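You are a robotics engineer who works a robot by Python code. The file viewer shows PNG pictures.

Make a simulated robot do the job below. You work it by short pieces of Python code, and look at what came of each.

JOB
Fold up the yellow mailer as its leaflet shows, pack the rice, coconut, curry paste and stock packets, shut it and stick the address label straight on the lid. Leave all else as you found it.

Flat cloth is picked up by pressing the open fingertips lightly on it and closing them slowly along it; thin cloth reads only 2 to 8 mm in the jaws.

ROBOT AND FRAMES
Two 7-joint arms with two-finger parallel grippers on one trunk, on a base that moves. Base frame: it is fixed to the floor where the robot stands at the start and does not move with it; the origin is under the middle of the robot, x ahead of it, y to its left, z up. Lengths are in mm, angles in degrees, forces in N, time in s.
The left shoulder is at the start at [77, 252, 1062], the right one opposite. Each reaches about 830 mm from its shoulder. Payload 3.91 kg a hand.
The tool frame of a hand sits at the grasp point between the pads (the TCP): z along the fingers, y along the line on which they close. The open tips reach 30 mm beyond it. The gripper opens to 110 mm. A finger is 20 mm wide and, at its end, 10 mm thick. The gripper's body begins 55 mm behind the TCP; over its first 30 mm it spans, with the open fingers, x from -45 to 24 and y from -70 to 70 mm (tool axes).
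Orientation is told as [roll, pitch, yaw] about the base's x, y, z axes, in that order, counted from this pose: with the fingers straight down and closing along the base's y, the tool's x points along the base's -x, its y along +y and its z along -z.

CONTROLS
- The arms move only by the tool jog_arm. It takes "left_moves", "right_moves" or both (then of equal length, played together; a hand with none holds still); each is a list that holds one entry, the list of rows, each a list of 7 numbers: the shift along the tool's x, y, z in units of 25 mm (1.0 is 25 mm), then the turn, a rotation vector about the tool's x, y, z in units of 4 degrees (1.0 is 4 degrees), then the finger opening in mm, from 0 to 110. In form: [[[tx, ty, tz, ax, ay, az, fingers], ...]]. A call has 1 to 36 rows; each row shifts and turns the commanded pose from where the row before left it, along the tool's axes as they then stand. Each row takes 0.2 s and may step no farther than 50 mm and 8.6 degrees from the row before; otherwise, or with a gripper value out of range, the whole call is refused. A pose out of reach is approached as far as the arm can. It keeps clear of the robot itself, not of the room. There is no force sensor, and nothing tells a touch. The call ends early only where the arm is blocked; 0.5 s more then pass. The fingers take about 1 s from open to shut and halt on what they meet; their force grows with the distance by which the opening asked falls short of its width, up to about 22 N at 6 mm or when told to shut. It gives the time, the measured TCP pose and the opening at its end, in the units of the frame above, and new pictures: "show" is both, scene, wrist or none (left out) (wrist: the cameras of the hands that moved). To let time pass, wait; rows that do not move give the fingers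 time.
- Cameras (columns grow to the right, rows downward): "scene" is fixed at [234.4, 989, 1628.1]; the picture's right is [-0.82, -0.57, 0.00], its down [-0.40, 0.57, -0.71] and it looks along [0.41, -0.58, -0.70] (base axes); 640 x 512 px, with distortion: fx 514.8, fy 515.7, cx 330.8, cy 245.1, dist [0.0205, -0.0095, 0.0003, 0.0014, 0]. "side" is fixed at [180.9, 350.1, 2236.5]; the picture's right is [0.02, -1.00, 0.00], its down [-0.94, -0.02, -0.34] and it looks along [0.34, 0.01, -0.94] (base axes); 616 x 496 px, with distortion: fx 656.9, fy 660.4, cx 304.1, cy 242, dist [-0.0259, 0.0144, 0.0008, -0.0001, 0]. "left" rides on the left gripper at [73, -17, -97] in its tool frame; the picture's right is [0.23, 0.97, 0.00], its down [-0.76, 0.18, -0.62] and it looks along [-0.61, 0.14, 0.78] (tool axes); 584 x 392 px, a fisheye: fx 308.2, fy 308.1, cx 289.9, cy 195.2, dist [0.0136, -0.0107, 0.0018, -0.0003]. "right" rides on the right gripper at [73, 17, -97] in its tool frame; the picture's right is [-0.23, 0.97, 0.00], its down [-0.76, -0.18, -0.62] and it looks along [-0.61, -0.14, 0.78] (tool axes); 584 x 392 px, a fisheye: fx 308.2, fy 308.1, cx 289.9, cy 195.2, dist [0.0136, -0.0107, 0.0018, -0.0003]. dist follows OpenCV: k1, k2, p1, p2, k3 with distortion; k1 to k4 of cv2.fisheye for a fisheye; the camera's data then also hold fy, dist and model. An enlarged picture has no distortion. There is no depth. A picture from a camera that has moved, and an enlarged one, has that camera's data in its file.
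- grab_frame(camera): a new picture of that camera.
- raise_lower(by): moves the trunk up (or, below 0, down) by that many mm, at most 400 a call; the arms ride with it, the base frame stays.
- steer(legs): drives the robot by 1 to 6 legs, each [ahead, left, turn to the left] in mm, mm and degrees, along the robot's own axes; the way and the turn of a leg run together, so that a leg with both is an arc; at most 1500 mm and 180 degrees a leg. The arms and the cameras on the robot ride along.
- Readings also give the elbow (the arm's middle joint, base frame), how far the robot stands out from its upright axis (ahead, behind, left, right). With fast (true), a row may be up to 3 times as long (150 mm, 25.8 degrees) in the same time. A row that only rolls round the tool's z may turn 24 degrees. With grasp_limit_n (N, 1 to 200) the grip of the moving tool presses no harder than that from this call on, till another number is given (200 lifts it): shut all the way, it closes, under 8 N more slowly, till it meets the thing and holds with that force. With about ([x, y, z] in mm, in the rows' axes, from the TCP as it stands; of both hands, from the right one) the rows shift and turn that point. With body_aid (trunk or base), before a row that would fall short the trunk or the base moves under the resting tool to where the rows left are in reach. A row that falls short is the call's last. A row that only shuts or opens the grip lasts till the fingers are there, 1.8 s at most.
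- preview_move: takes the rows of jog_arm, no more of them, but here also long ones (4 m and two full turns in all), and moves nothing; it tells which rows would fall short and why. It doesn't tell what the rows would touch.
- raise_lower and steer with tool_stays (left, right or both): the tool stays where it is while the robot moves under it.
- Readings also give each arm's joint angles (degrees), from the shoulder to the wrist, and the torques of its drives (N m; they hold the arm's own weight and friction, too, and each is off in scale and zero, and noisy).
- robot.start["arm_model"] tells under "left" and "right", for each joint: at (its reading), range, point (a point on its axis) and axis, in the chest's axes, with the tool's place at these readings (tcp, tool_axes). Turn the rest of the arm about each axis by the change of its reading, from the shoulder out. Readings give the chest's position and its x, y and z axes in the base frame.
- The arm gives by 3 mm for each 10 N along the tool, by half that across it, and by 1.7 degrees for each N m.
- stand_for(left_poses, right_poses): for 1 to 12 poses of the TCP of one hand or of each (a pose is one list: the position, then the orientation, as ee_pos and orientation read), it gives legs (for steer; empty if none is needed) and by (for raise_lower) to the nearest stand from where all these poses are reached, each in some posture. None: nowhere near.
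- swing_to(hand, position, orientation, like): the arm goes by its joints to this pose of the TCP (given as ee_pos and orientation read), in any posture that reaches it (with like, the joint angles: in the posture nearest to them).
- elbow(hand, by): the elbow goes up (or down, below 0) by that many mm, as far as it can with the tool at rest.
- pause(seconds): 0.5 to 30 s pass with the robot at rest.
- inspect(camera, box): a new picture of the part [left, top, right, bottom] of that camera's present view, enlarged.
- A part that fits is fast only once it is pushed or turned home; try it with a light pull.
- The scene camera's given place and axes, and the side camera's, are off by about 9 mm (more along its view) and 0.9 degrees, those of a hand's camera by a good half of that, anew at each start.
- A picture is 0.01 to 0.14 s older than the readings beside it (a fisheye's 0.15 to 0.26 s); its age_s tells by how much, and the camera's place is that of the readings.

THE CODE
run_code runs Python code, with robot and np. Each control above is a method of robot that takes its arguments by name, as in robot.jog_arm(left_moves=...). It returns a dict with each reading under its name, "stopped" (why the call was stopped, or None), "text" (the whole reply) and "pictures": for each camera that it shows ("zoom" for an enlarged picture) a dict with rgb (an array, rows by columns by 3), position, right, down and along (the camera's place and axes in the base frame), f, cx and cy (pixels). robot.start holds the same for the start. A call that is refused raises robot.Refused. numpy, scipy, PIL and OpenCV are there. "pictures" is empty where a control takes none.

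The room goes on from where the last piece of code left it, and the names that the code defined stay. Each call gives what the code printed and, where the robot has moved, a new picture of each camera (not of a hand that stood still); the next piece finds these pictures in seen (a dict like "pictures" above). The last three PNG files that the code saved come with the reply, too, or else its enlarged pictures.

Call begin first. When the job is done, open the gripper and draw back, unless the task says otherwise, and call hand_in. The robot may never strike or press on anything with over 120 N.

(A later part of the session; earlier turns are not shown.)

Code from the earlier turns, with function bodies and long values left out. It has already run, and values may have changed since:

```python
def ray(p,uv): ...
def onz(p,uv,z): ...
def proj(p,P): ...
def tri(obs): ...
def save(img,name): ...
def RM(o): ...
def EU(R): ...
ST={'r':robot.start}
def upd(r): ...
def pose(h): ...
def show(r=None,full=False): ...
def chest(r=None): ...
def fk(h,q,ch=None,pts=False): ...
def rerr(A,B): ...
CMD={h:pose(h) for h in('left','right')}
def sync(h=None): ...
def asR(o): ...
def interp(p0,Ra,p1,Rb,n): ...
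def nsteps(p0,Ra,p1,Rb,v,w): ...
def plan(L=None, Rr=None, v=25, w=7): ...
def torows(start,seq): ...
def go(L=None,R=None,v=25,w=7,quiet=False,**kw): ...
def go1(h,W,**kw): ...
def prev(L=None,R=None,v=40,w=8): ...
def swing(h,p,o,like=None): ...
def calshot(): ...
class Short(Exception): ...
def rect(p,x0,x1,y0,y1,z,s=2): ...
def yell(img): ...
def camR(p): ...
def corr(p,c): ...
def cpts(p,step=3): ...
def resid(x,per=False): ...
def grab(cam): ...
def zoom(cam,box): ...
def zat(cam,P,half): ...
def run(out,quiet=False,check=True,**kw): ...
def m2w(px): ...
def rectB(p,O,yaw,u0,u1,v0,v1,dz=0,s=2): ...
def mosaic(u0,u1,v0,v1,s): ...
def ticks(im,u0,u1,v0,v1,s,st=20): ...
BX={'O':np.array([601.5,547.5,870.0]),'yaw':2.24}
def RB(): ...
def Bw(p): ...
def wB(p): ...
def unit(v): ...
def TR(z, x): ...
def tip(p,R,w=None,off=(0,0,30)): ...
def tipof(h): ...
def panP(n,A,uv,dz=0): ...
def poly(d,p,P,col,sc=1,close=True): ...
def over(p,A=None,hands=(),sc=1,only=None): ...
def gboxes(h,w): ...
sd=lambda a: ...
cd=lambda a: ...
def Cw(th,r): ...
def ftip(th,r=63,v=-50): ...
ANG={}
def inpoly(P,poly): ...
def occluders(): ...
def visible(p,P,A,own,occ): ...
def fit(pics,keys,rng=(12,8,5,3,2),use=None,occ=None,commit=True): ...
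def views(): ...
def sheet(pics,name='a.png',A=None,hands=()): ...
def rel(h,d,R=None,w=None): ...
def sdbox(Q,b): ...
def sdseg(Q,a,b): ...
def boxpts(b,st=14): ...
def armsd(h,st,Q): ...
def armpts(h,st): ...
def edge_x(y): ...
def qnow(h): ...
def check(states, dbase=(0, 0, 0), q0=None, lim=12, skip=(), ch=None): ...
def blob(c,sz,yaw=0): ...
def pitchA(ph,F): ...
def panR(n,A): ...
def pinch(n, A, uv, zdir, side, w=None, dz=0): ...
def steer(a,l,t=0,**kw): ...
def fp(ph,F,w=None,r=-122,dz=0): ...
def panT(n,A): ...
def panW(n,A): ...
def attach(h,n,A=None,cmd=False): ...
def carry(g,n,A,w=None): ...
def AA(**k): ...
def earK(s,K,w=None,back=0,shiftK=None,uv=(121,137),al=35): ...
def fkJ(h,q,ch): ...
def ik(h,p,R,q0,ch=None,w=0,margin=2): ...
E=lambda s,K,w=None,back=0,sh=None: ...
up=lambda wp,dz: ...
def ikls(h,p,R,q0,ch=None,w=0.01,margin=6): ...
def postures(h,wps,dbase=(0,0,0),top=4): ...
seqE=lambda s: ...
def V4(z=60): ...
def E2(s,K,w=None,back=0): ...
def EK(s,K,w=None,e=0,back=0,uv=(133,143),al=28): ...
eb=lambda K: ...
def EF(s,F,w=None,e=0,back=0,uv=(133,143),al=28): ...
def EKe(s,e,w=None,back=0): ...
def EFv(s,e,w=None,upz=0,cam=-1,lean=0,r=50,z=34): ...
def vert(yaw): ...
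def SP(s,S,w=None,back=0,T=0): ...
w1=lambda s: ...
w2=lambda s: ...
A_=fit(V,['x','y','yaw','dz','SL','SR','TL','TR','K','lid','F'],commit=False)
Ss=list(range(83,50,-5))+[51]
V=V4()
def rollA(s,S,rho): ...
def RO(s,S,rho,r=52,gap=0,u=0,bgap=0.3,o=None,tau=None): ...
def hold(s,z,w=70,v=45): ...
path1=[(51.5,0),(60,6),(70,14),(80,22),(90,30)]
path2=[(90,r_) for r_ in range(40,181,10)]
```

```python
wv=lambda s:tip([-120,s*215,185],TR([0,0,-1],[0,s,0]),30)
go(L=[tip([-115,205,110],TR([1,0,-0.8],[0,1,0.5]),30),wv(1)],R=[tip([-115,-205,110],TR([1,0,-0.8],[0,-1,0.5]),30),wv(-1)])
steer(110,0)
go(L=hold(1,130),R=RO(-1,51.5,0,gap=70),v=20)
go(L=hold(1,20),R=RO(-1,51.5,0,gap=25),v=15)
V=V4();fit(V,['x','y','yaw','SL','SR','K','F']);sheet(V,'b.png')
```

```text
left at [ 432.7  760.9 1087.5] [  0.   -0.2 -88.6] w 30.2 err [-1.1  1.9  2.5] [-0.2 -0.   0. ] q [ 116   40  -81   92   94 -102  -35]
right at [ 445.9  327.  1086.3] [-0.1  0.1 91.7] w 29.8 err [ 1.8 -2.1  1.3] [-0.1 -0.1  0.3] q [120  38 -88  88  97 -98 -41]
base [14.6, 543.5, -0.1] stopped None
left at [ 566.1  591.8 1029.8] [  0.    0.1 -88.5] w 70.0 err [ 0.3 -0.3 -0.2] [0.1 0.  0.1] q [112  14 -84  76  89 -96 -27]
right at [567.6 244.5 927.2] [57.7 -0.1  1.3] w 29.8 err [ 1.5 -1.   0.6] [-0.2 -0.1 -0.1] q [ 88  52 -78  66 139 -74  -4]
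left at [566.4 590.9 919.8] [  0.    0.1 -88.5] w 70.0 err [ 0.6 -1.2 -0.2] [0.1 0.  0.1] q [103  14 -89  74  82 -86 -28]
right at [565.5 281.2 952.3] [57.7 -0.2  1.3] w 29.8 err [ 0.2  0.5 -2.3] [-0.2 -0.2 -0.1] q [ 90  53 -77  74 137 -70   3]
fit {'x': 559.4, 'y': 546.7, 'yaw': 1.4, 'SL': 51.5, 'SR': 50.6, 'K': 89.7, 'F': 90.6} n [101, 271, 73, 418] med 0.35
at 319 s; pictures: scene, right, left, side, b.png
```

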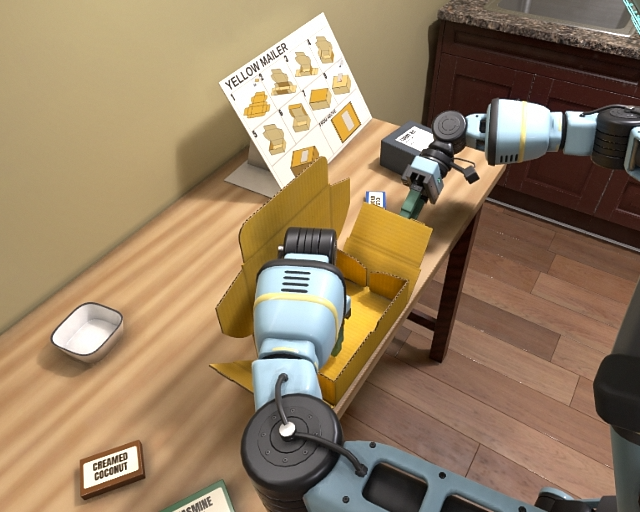

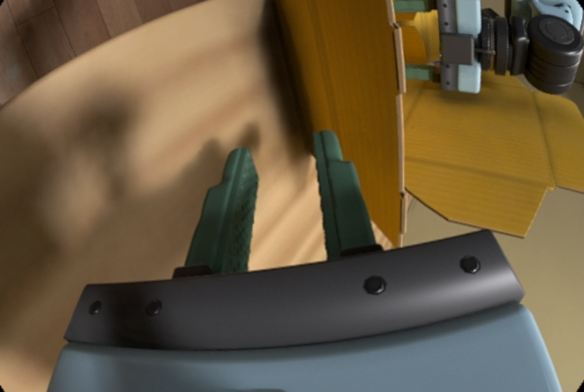

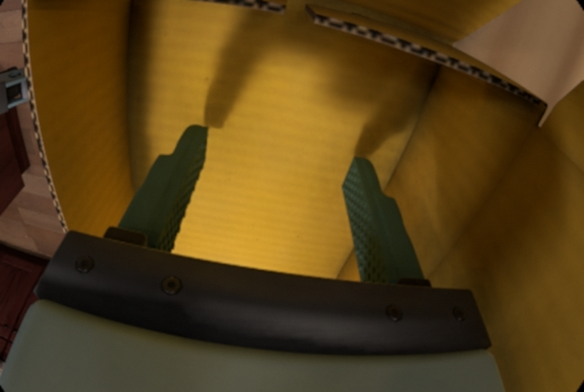

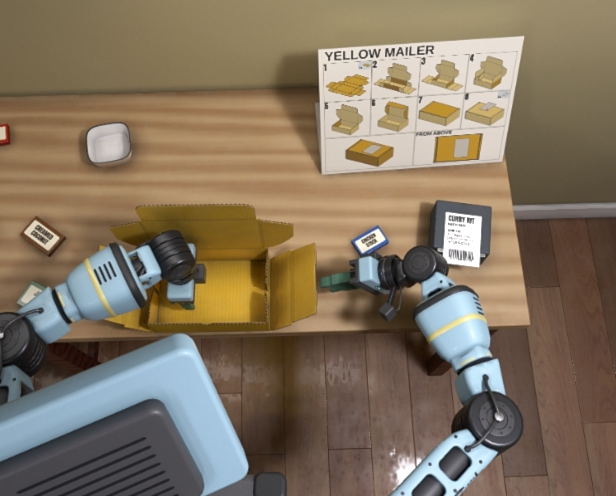

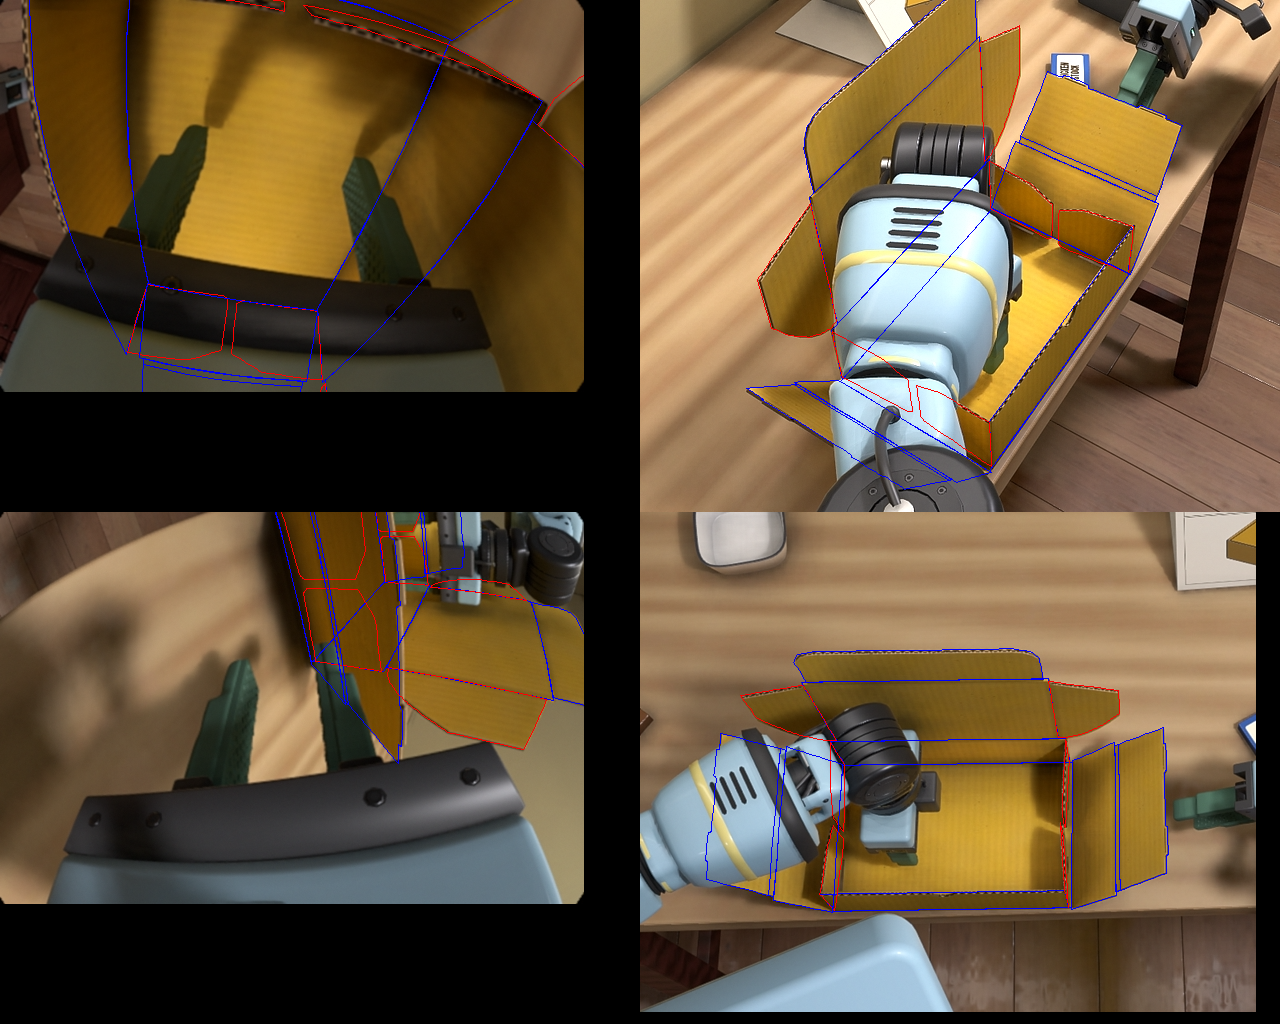

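```python
go(L=hold(1,-3),R=RO(-1,51.5,0,gap=2),v=6)
go(R=[RO(-1,*a) for a in path1+[(90,r_) for r_ in range(40,91,10)]],v=6,w=3)
ANG.update(rollA(-1,90,90))
V=V4();fit(V,['x','y','yaw','SR','TR','IR','K','F']);sheet(V,'b.png')
save(zat('scene',Bw([0,-110,60]),60)['rgb'],'a.png');print(ST['r']['right_joint torques'])
```

```text
left at [567.9 591.1 902.8] [  0.    0.1 -88.5] w 70.1 err [ 1.6 -0.8  5.8] [0.1 0.  0.1] q [101  13 -90  73  81 -85 -28]
right at [564.9 299.5 967.6] [57.7 -0.2  1.3] w 29.8 err [-0.7  1.  -1.3] [-0.2 -0.2 -0.1] q [ 92  52 -79  76 138 -68   6]
right at [561.4 430.1 957.5] [34.9 -0.3  1.3] w 66.4 err [-0.9 -1.4  0.8] [-0.1 -0.3 -0.1] q [106  37 -94  86 113 -58  38]
fit {'x': 559.2, 'y': 546.2, 'yaw': 1.5, 'SR': 90.6, 'TR': 44.2, 'IR': 41.5, 'K': 89.7, 'F': 90.9} n [99, 245, 95, 319] med 0.3
[15.03, 0.43, 11.35, 0.42, -0.19, 0.2, 0.07]
at 328 s; pictures: scene, right, left, side, b.png, a.png
```

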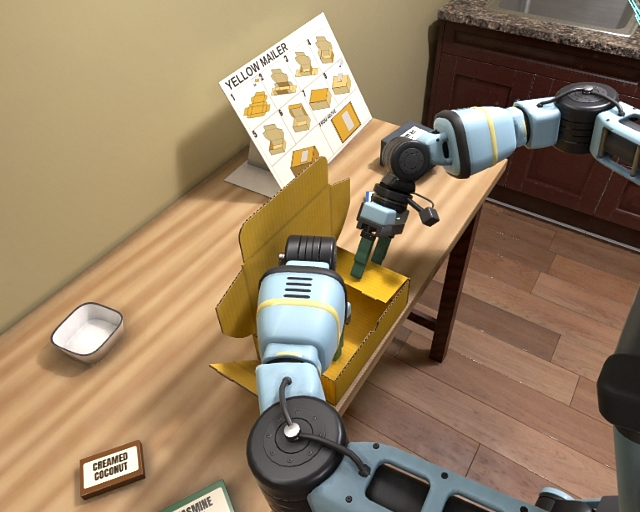

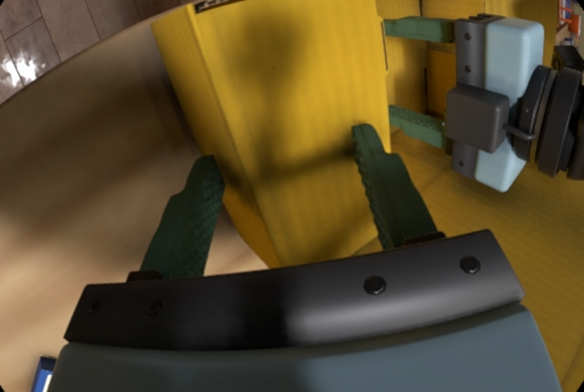

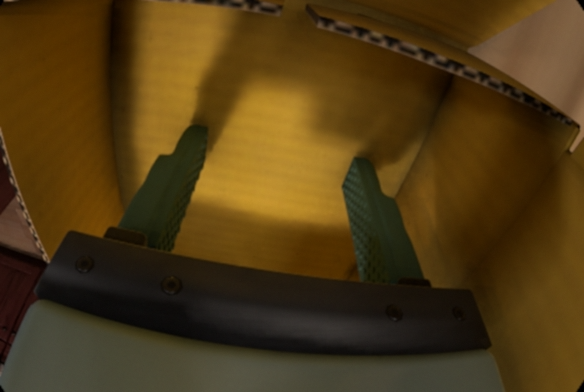

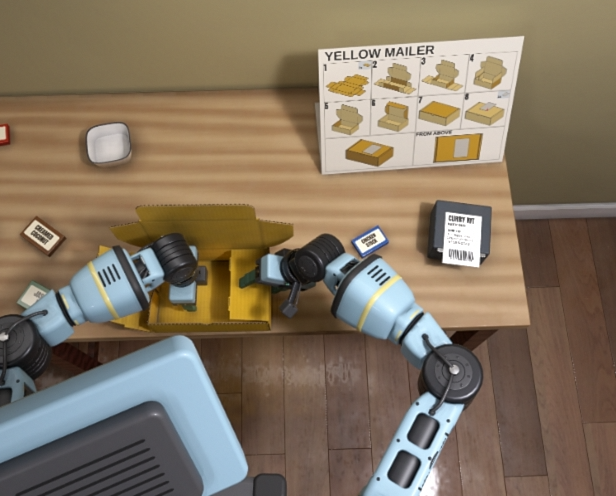

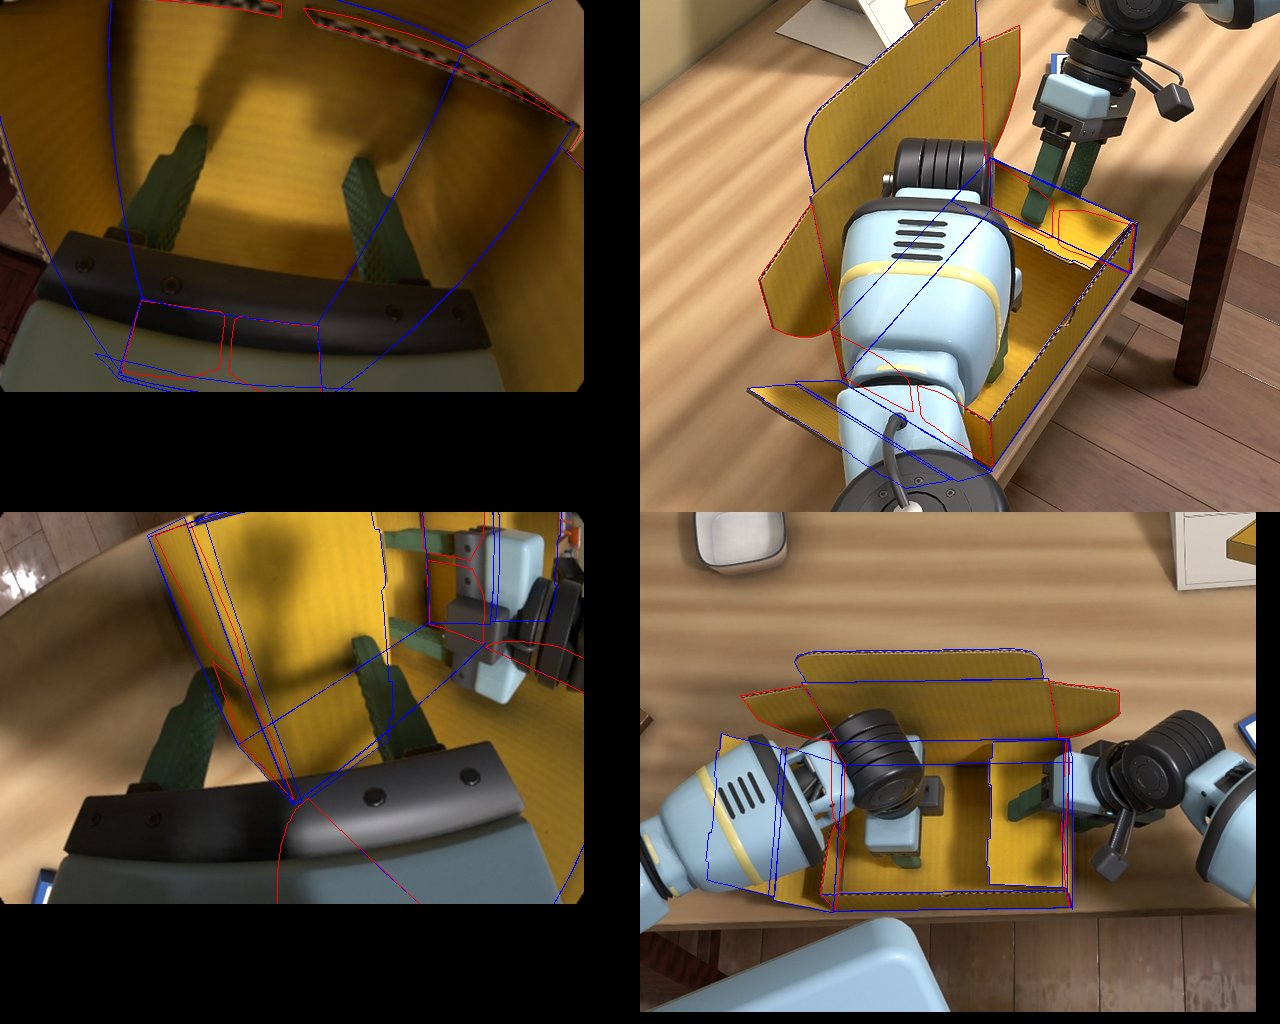

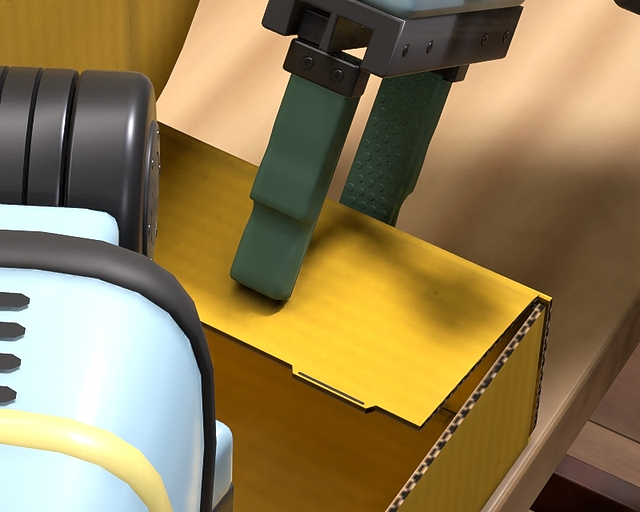

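```python
go(R=[RO(-1,90,r_) for r_ in (102,112,122,131,140,150)],v=14,w=7)
ANG.update(rollA(-1,90,148))
V=V4();fit(V,['x','y','yaw','SR','TR','IR','K','F']);sheet(V,'b.png')
save(zat('scene',Bw([0,-110,40]),60)['rgb'],'a.png');print(ST['r']['right_joint torques'])
```

```text
right at [564.  434.5 930.9] [8.9 0.  1.5] w 35.0 err [ 1.8  1.  -0.1] [0. 0. 0.] q [ 114   26 -106   83  100  -68   53]
fit {'x': 559.3, 'y': 546.3, 'yaw': 1.5, 'SR': 89.4, 'TR': 48.1, 'IR': 97.8, 'K': 89.7, 'F': 90.4} n [88, 209, 50, 217] med 0.3
[16.42, 1.52, 11.11, -0.8, -0.45, -0.39, 0.06]
at 330 s; pictures: scene, right, side, b.png, a.png
```

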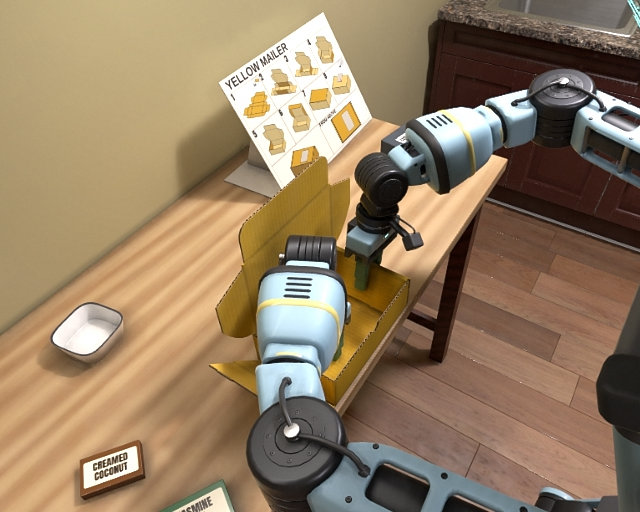

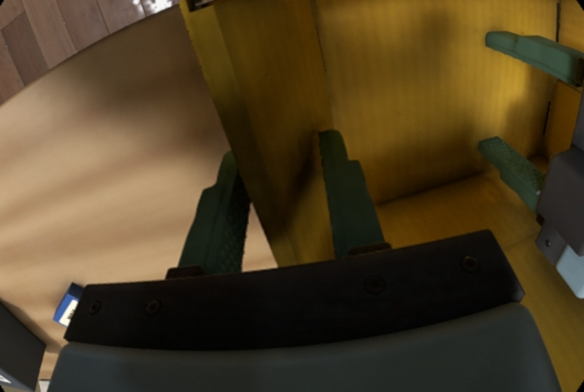

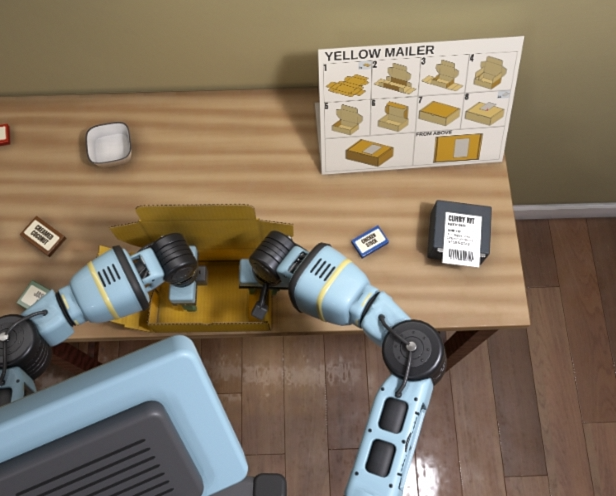

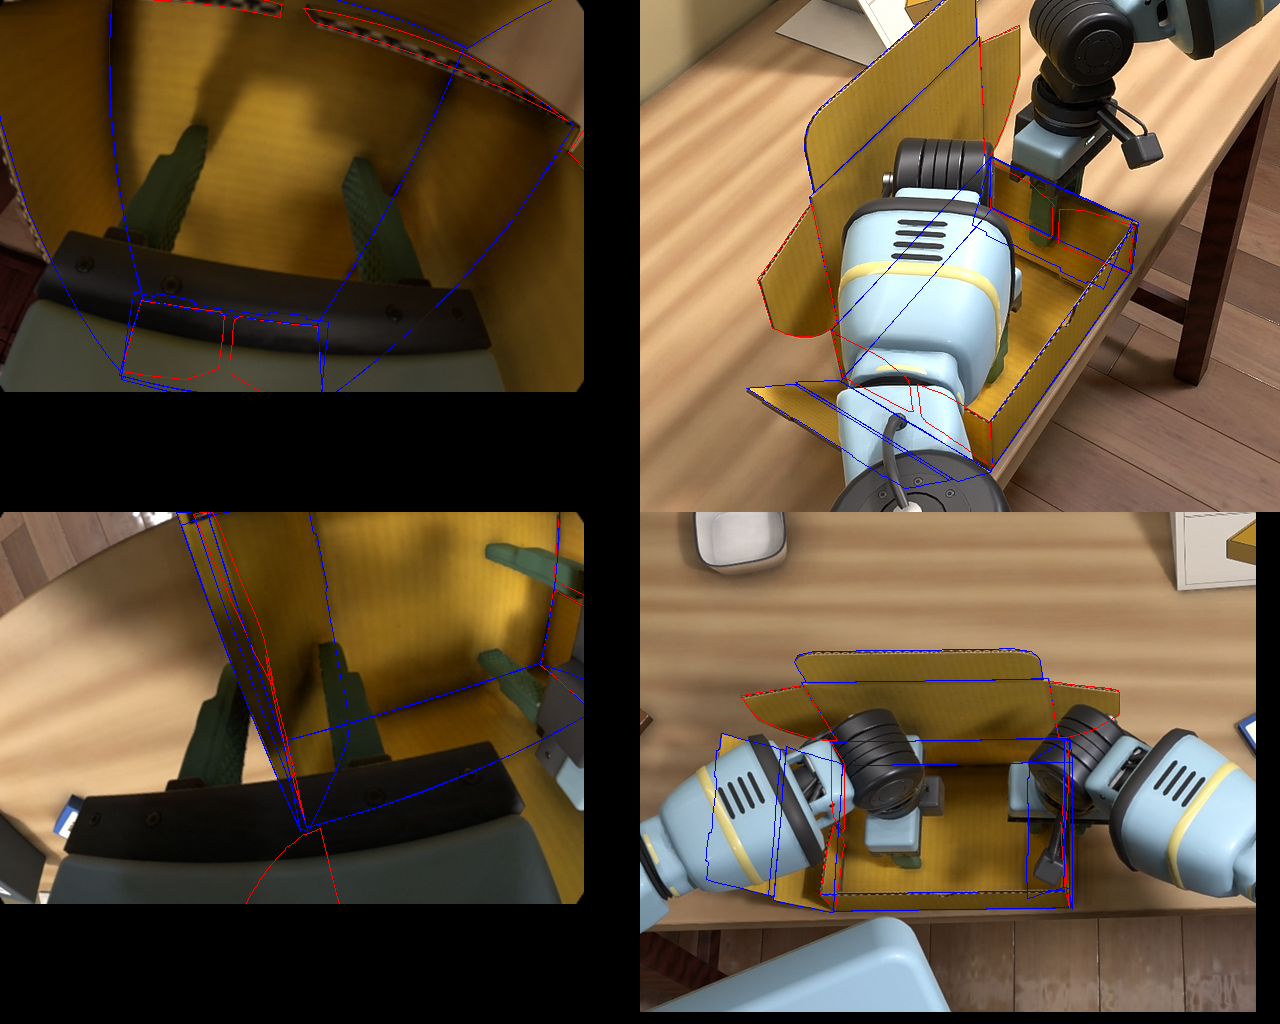

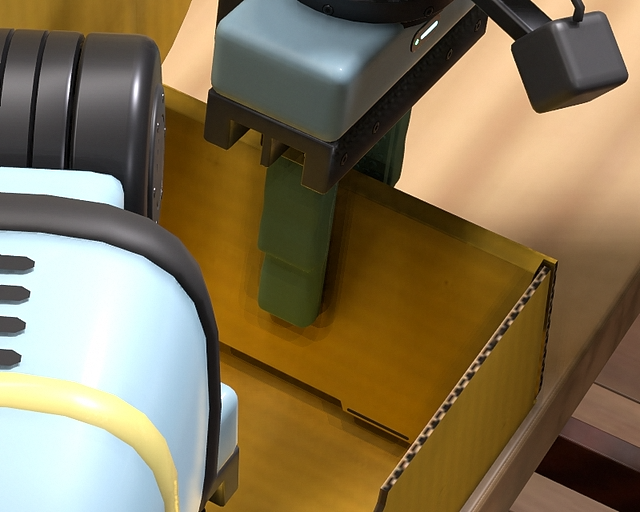

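```python
go(R=[RO(-1,90,r_) for r_ in (157,164,171)],v=14,w=7)
print(ST['r']['right_joint torques'])
wp=RO(-1,90,180);go(R=(wp[0],wp[1],8),v=14)
go(R=(None,None,0));robot.pause(seconds=1)
ANG.update(rollA(-1,90,180))
g=grab('right');z1=zat('scene',Bw([0,-110,30]),50);z2=zat('right',Bw([-45,-115,5]),70)
sheet([g,z1,z2,zat('side',Bw([0,-110,30]),50)],'a.png',A=False);print(ST['r']['right_joint torques'])
```

```text
right at [563.  432.5 930. ] [ 2.6 -0.3  1.5] w 23.5 err [0.6 3.3 5. ] [ 1.3 -0.3  0. ] q [ 116   22 -108   82   98  -72   56]
[12.43, 2.55, 6.46, -2.49, -1.2, -1.38, -0.04]
right at [562.6 432.4 931. ] [ 1.5 -0.4  1.6] w 22.2 err [0.1 6.5 7.8] [ 1.5 -0.4  0.1] q [ 116   22 -109   82   97  -72   56]
right at [562.6 432.3 931. ] [ 1.5 -0.4  1.6] w 22.4 err [0.1 6.4 7.8] [ 1.5 -0.4  0.1] q [ 116   22 -109   82   97  -72   56]
[11.08, 4.68, 3.34, -2.04, -1.43, -2.4, -0.02]
at 333 s; pictures: scene, right, side, a.png
```

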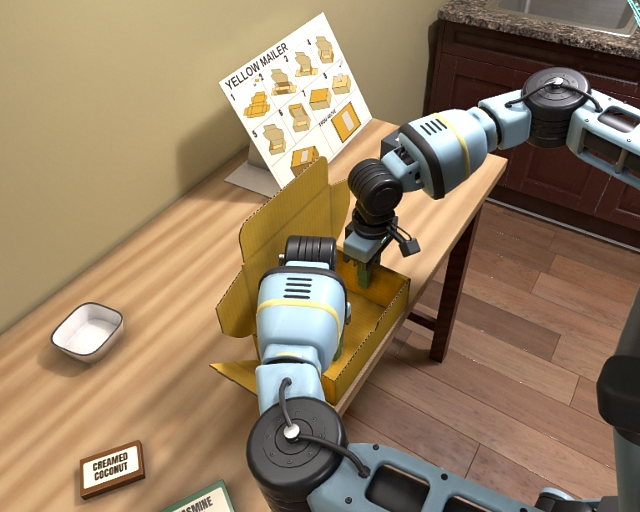

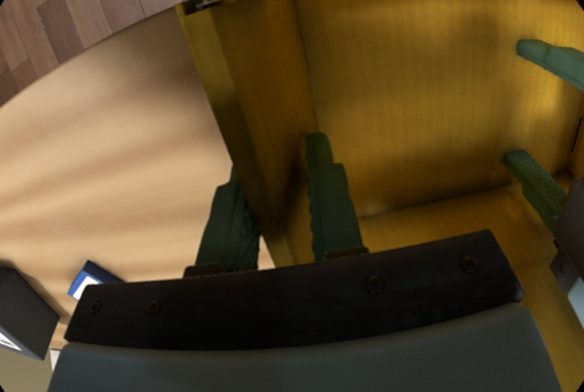

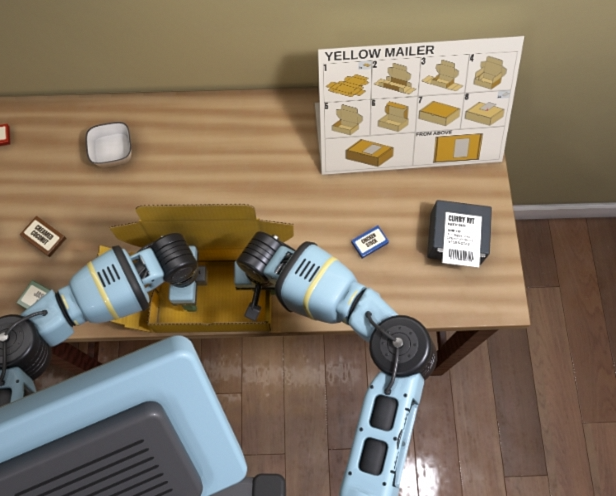

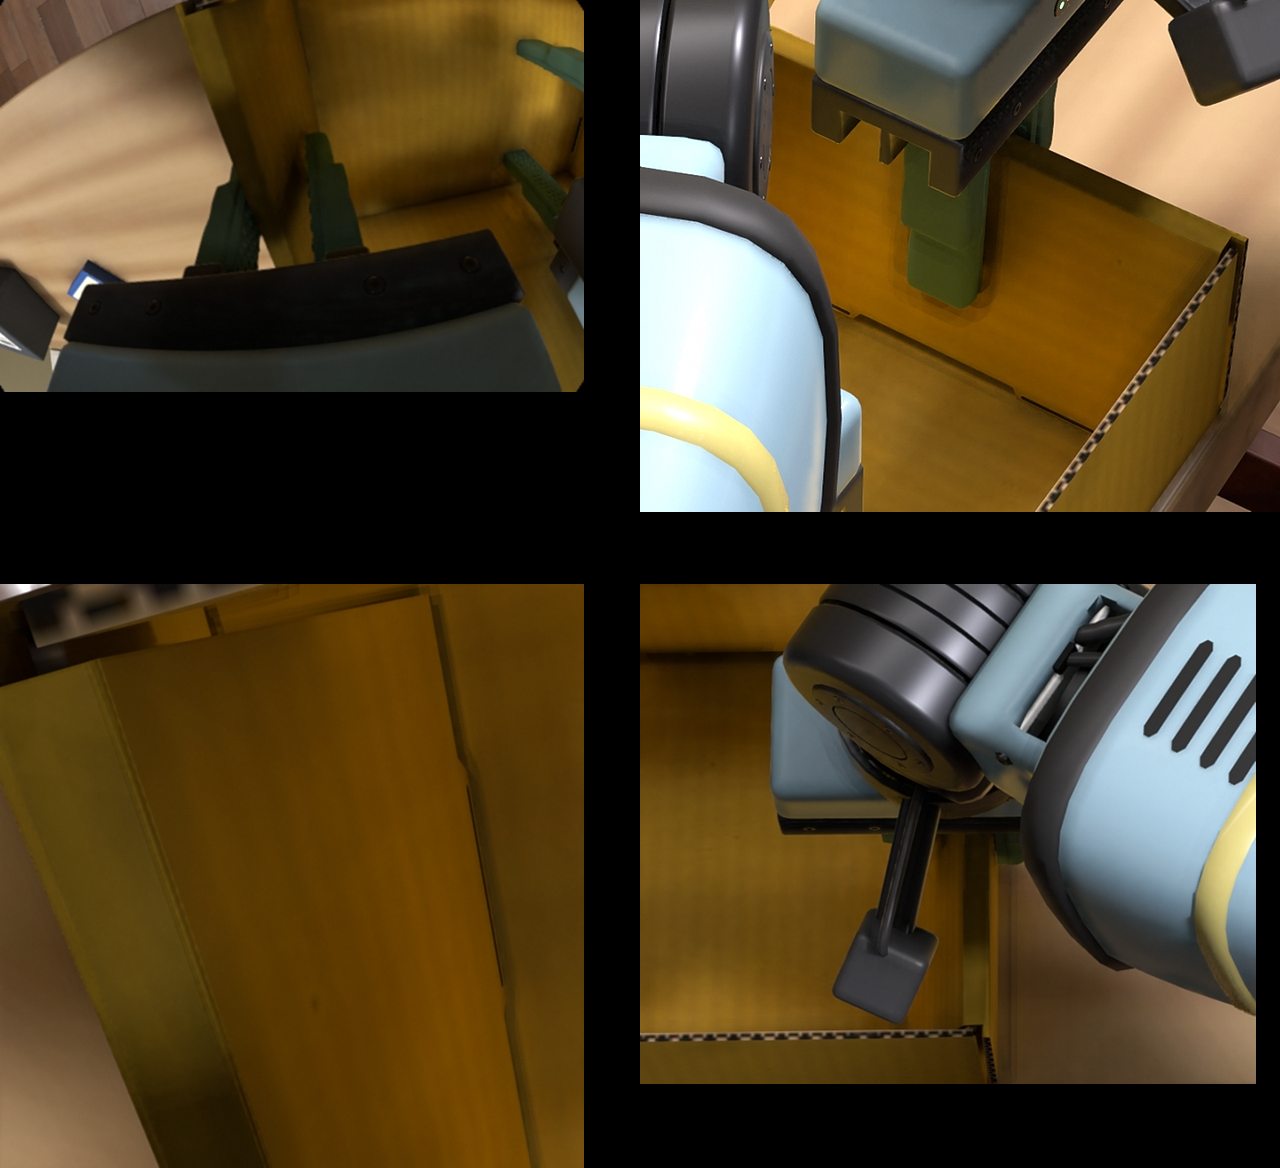

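```python
for dz in(4,4,2):
    go(R=rel('right',[0,0.7,dz]),v=2);robot.pause(seconds=0.5);print(ST['r']['right_joint torques'])
    if ST['r']['right_gripper_width']<12: break
g=grab('right');z1=zat('scene',Bw([0,-110,30]),50);z2=zat('right',Bw([-45,-115,5]),70)
sheet([g,z1,z2,zat('side',Bw([0,-110,30]),50)],'a.png',A=False);show()
```

```text
right at [563.  429.1 930.8] [ 1.3 -0.3  1.5] w 22.3 err [0.5 2.5 3.6] [ 1.3 -0.3  0. ] q [ 116   22 -109   82   97  -73   56]
[14.7, 4.69, 6.76, -2.32, -1.31, -2.03, 0.0]
right at [562.6 428.7 930.3] [ 1.1 -0.4  1.6] w 22.3 err [ 0.1  1.4 -0.9] [ 1.1 -0.4  0.1] q [ 116   22 -109   82   97  -73   57]
[17.7, 3.09, 9.22, -2.26, -1.06, -1.76, 0.0]
right at [562.3 428.2 930.4] [ 1.1 -0.4  1.5] w 22.1 err [-0.1  0.2 -2.8] [ 1.1 -0.4  0. ] q [ 116   22 -109   83   97  -73   57]
[19.18, 2.26, 11.16, -1.21, -0.69, -1.51, -0.06]
t 335.9 stopped None
  left [568.1, 588.7, 902.3] [0.0, -0.1, -88.8] w 70.1 q [100.8, 13.2, -89.7, 72.8, 80.8, -84.8, -28.5] elb [391.6, 838.8, 1126.0]
  right [562.3, 428.2, 930.4] [1.1, -0.4, 1.5] w 22.1 q [116.1, 22.4, -108.6, 82.6, 97.0, -72.9, 56.8] elb [382.9, 187.3, 1203.1]
at 336 s; pictures: scene, right, side, a.png
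```

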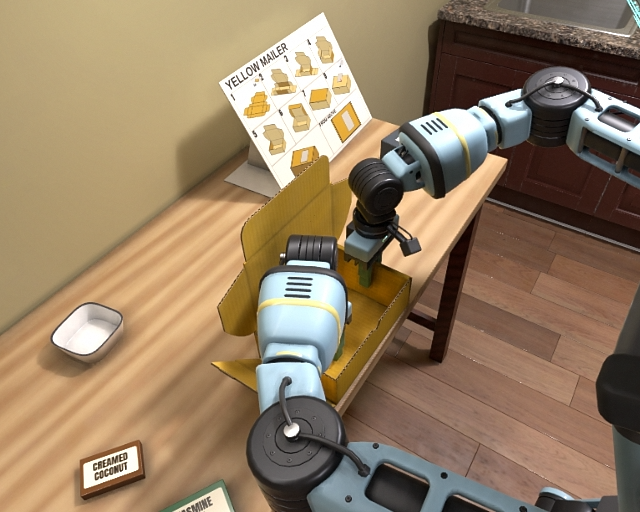

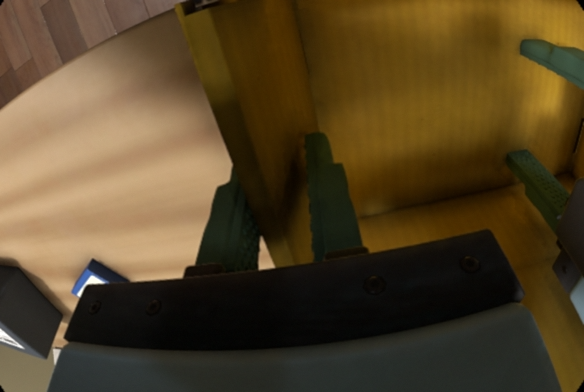

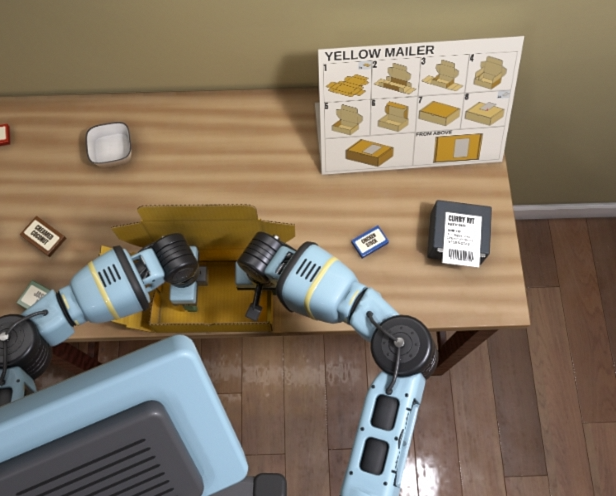

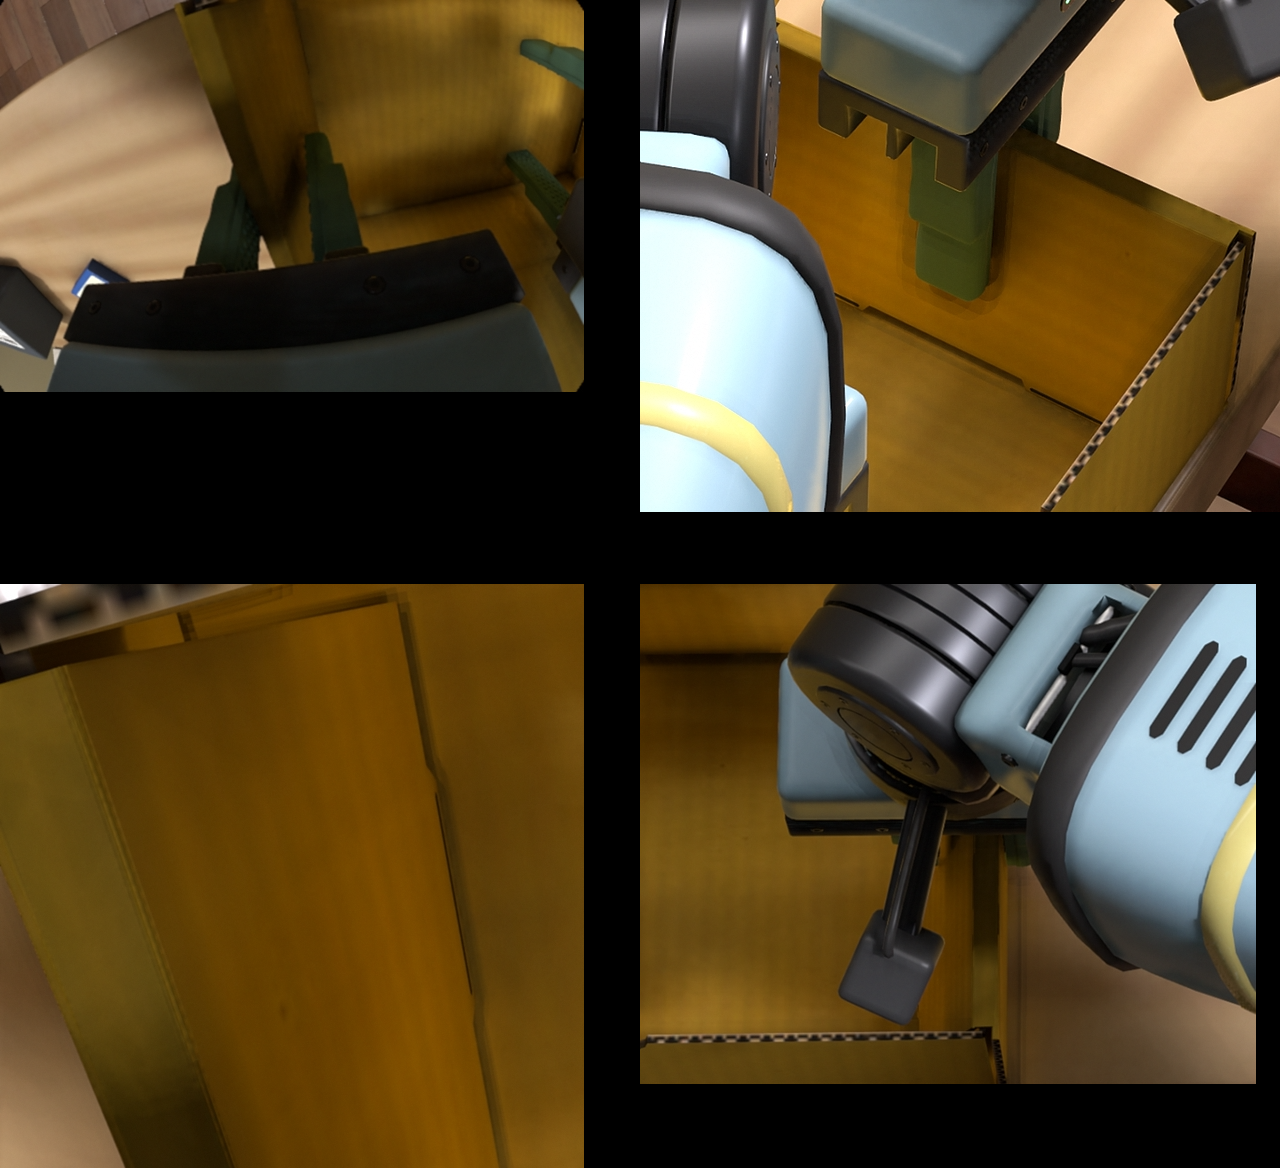

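```python
V=V4();fit(V,['x','y','yaw','K','F'],use=['base','F','K','lid','tuck','wL','wR','SL','IL','eFL','eKL']);print(tipof('right'),tipof('left'))
def SQ(s,z,o,bw=1.25,tau=0,u=0):
    zt=np.array([0,-s*sd(tau),-cd(tau)]);c=np.array([0,s*cd(tau),-sd(tau)])
    return tip(np.array([u,s*(123.5+bw),z])-c*o/2,TR(zt,[-1,0,0]),o)
go(R=SQ(-1,30,32),L=(np.r_[pose('left')[0][:2]+[-1,0.5],CMD['left'][0][2]],None),v=3)
go(R=[SQ(-1,20,36),SQ(-1,7,40)],v=5)
go(R=SQ(-1,7,30),v=10)
wp=SQ(-1,7,26);go(R=(wp[0],wp[1],0),v=10);robot.pause(seconds=1);show()
g=grab('right');z1=zat('scene',Bw([0,-110,30]),50);z2=zat('right',Bw([-45,-115,5]),70)
sheet([g,z1,z2,zat('side',Bw([0,-110,30]),50)],'a.png',A=False)
```

```text
fit {'x': 558.8, 'y': 542.9, 'yaw': 1.4, 'K': 89.6, 'F': 90.7} n [93, 162, 23, 218] med 0.31
[   1.  -114.2   30.4] [10.4 45.5  2.3]
left at [568.  588.2 902. ] [  0.    0.1 -88.7] w 70.1 err [ 0.9 -1.   5. ] [ 0.1  0.  -0.1] q [101  13 -90  72  81 -85 -28]
right at [559.7 434.1 930.7] [-0.1 -0.3  1.4] w 32.1 err [-1.7 -0.1  0.7] [-0.1 -0.3  0. ] q [ 117   21 -110   82   98  -73   58]
right at [561.5 436.9 904.6] [-0.1  0.1  1.4] w 38.4 err [ 0.2 -1.3 -2.4] [-0.1  0.1  0. ] q [ 114   20 -110   80   96  -72   57]
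right at [562.9 431.6 906.6] [ 0.6 -0.1  1.3] w 28.0 err [ 1.5 -1.6 -0.4] [ 0.6 -0.1 -0.1] q [ 114   21 -110   81   96  -71   57]
right at [562.8 426.9 905.8] [ 0.1 -0.2  1.1] w 13.0 err [ 1.3 -4.3 -1.2] [ 0.1 -0.2 -0.3] q [ 114   22 -110   81   96  -71   57]
t 343.7 stopped None
  left [568.4, 589.9, 902.0] [0.1, 0.2, -88.5] w 70.4 q [101.0, 13.0, -89.7, 72.4, 80.7, -85.1, -28.6] elb [390.9, 836.5, 1123.5]
  right [562.8, 426.9, 905.8] [0.1, -0.2, 1.1] w 13.0 q [114.2, 21.5, -110.1, 81.2, 95.6, -71.4, 56.8] elb [384.2, 193.1, 1189.7]
at 345 s; pictures: scene, right, side, a.png
```

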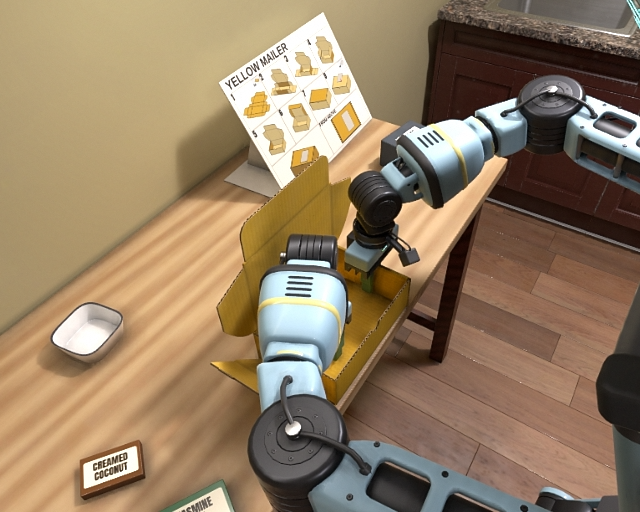

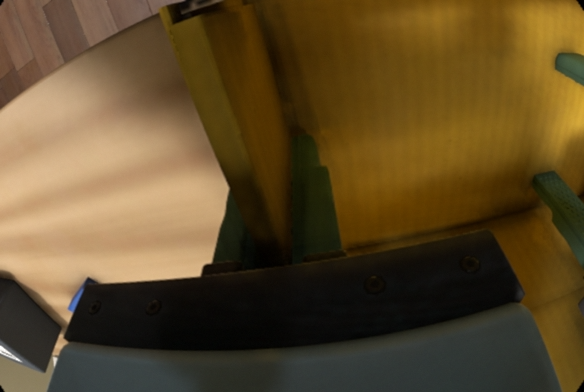

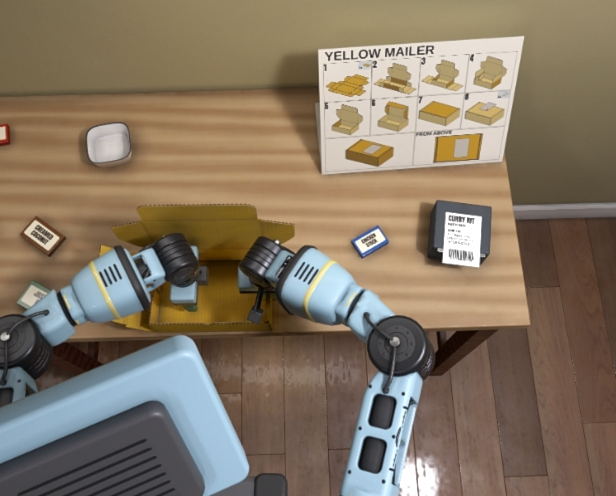

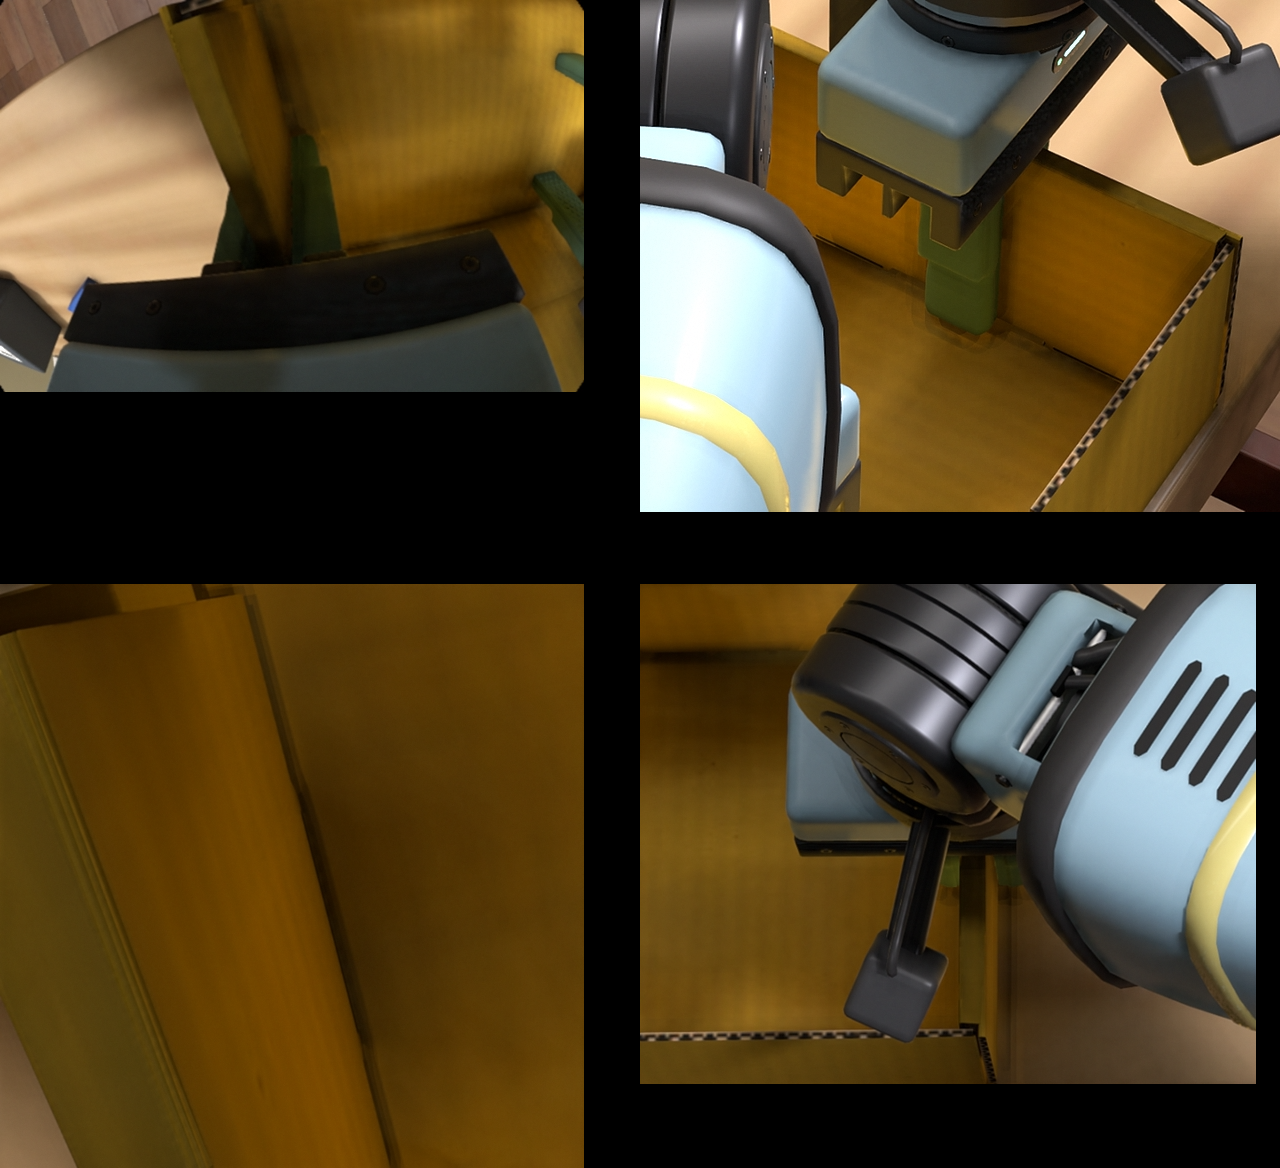

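```python
for d in(-3,-3,-2.5):
    go(R=rel('right',[0,d,0]),v=2);robot.pause(seconds=0.5);print(ST['r']['right_joint torques'])
show()
g=grab('right');z1=zat('scene',Bw([-20,-115,15]),40);z2=zat('right',Bw([-45,-115,5]),70)
sheet([g,z1,z2,zat('side',Bw([0,-110,30]),50)],'a.png',A=False)
```

```text
right at [561.9 423.8 906.6] [-0.3 -0.2  1.2] w 9.1 err [ 0.3 -4.4 -0.4] [-0.3 -0.2 -0.2] q [ 114   22 -110   81   95  -72   57]
[17.41, -3.32, 13.58, 0.35, 0.53, 0.84, 0.04]
right at [561.9 423.6 906.6] [-0.1 -0.2  1.2] w 9.1 err [ 0.3 -1.6 -0.4] [-0.1 -0.2 -0.2] q [ 114   22 -110   81   95  -72   57]
[17.83, 0.04, 12.77, -0.78, -0.09, 0.24, -0.02]
right at [561.7 424.1 906. ] [ 0.  -0.2  1.2] w 9.1 err [ 0.   1.4 -1. ] [ 0.  -0.2 -0.2] q [ 115   22 -111   82   96  -71   57]
[18.18, 1.03, 11.16, -1.43, -0.3, -0.61, 0.1]
t 348.1 stopped None
  left [567.7, 589.3, 903.2] [0.1, 0.1, -88.8] w 70.4 q [100.9, 12.8, -89.7, 72.3, 80.7, -85.0, -28.6] elb [390.5, 835.6, 1125.4]
  right [561.7, 424.1, 906.0] [0.0, -0.2, 1.2] w 9.1 q [114.9, 21.8, -111.3, 81.6, 96.3, -70.7, 56.8] elb [383.4, 194.7, 1194.1]
at 349 s; pictures: scene, side, a.png
```

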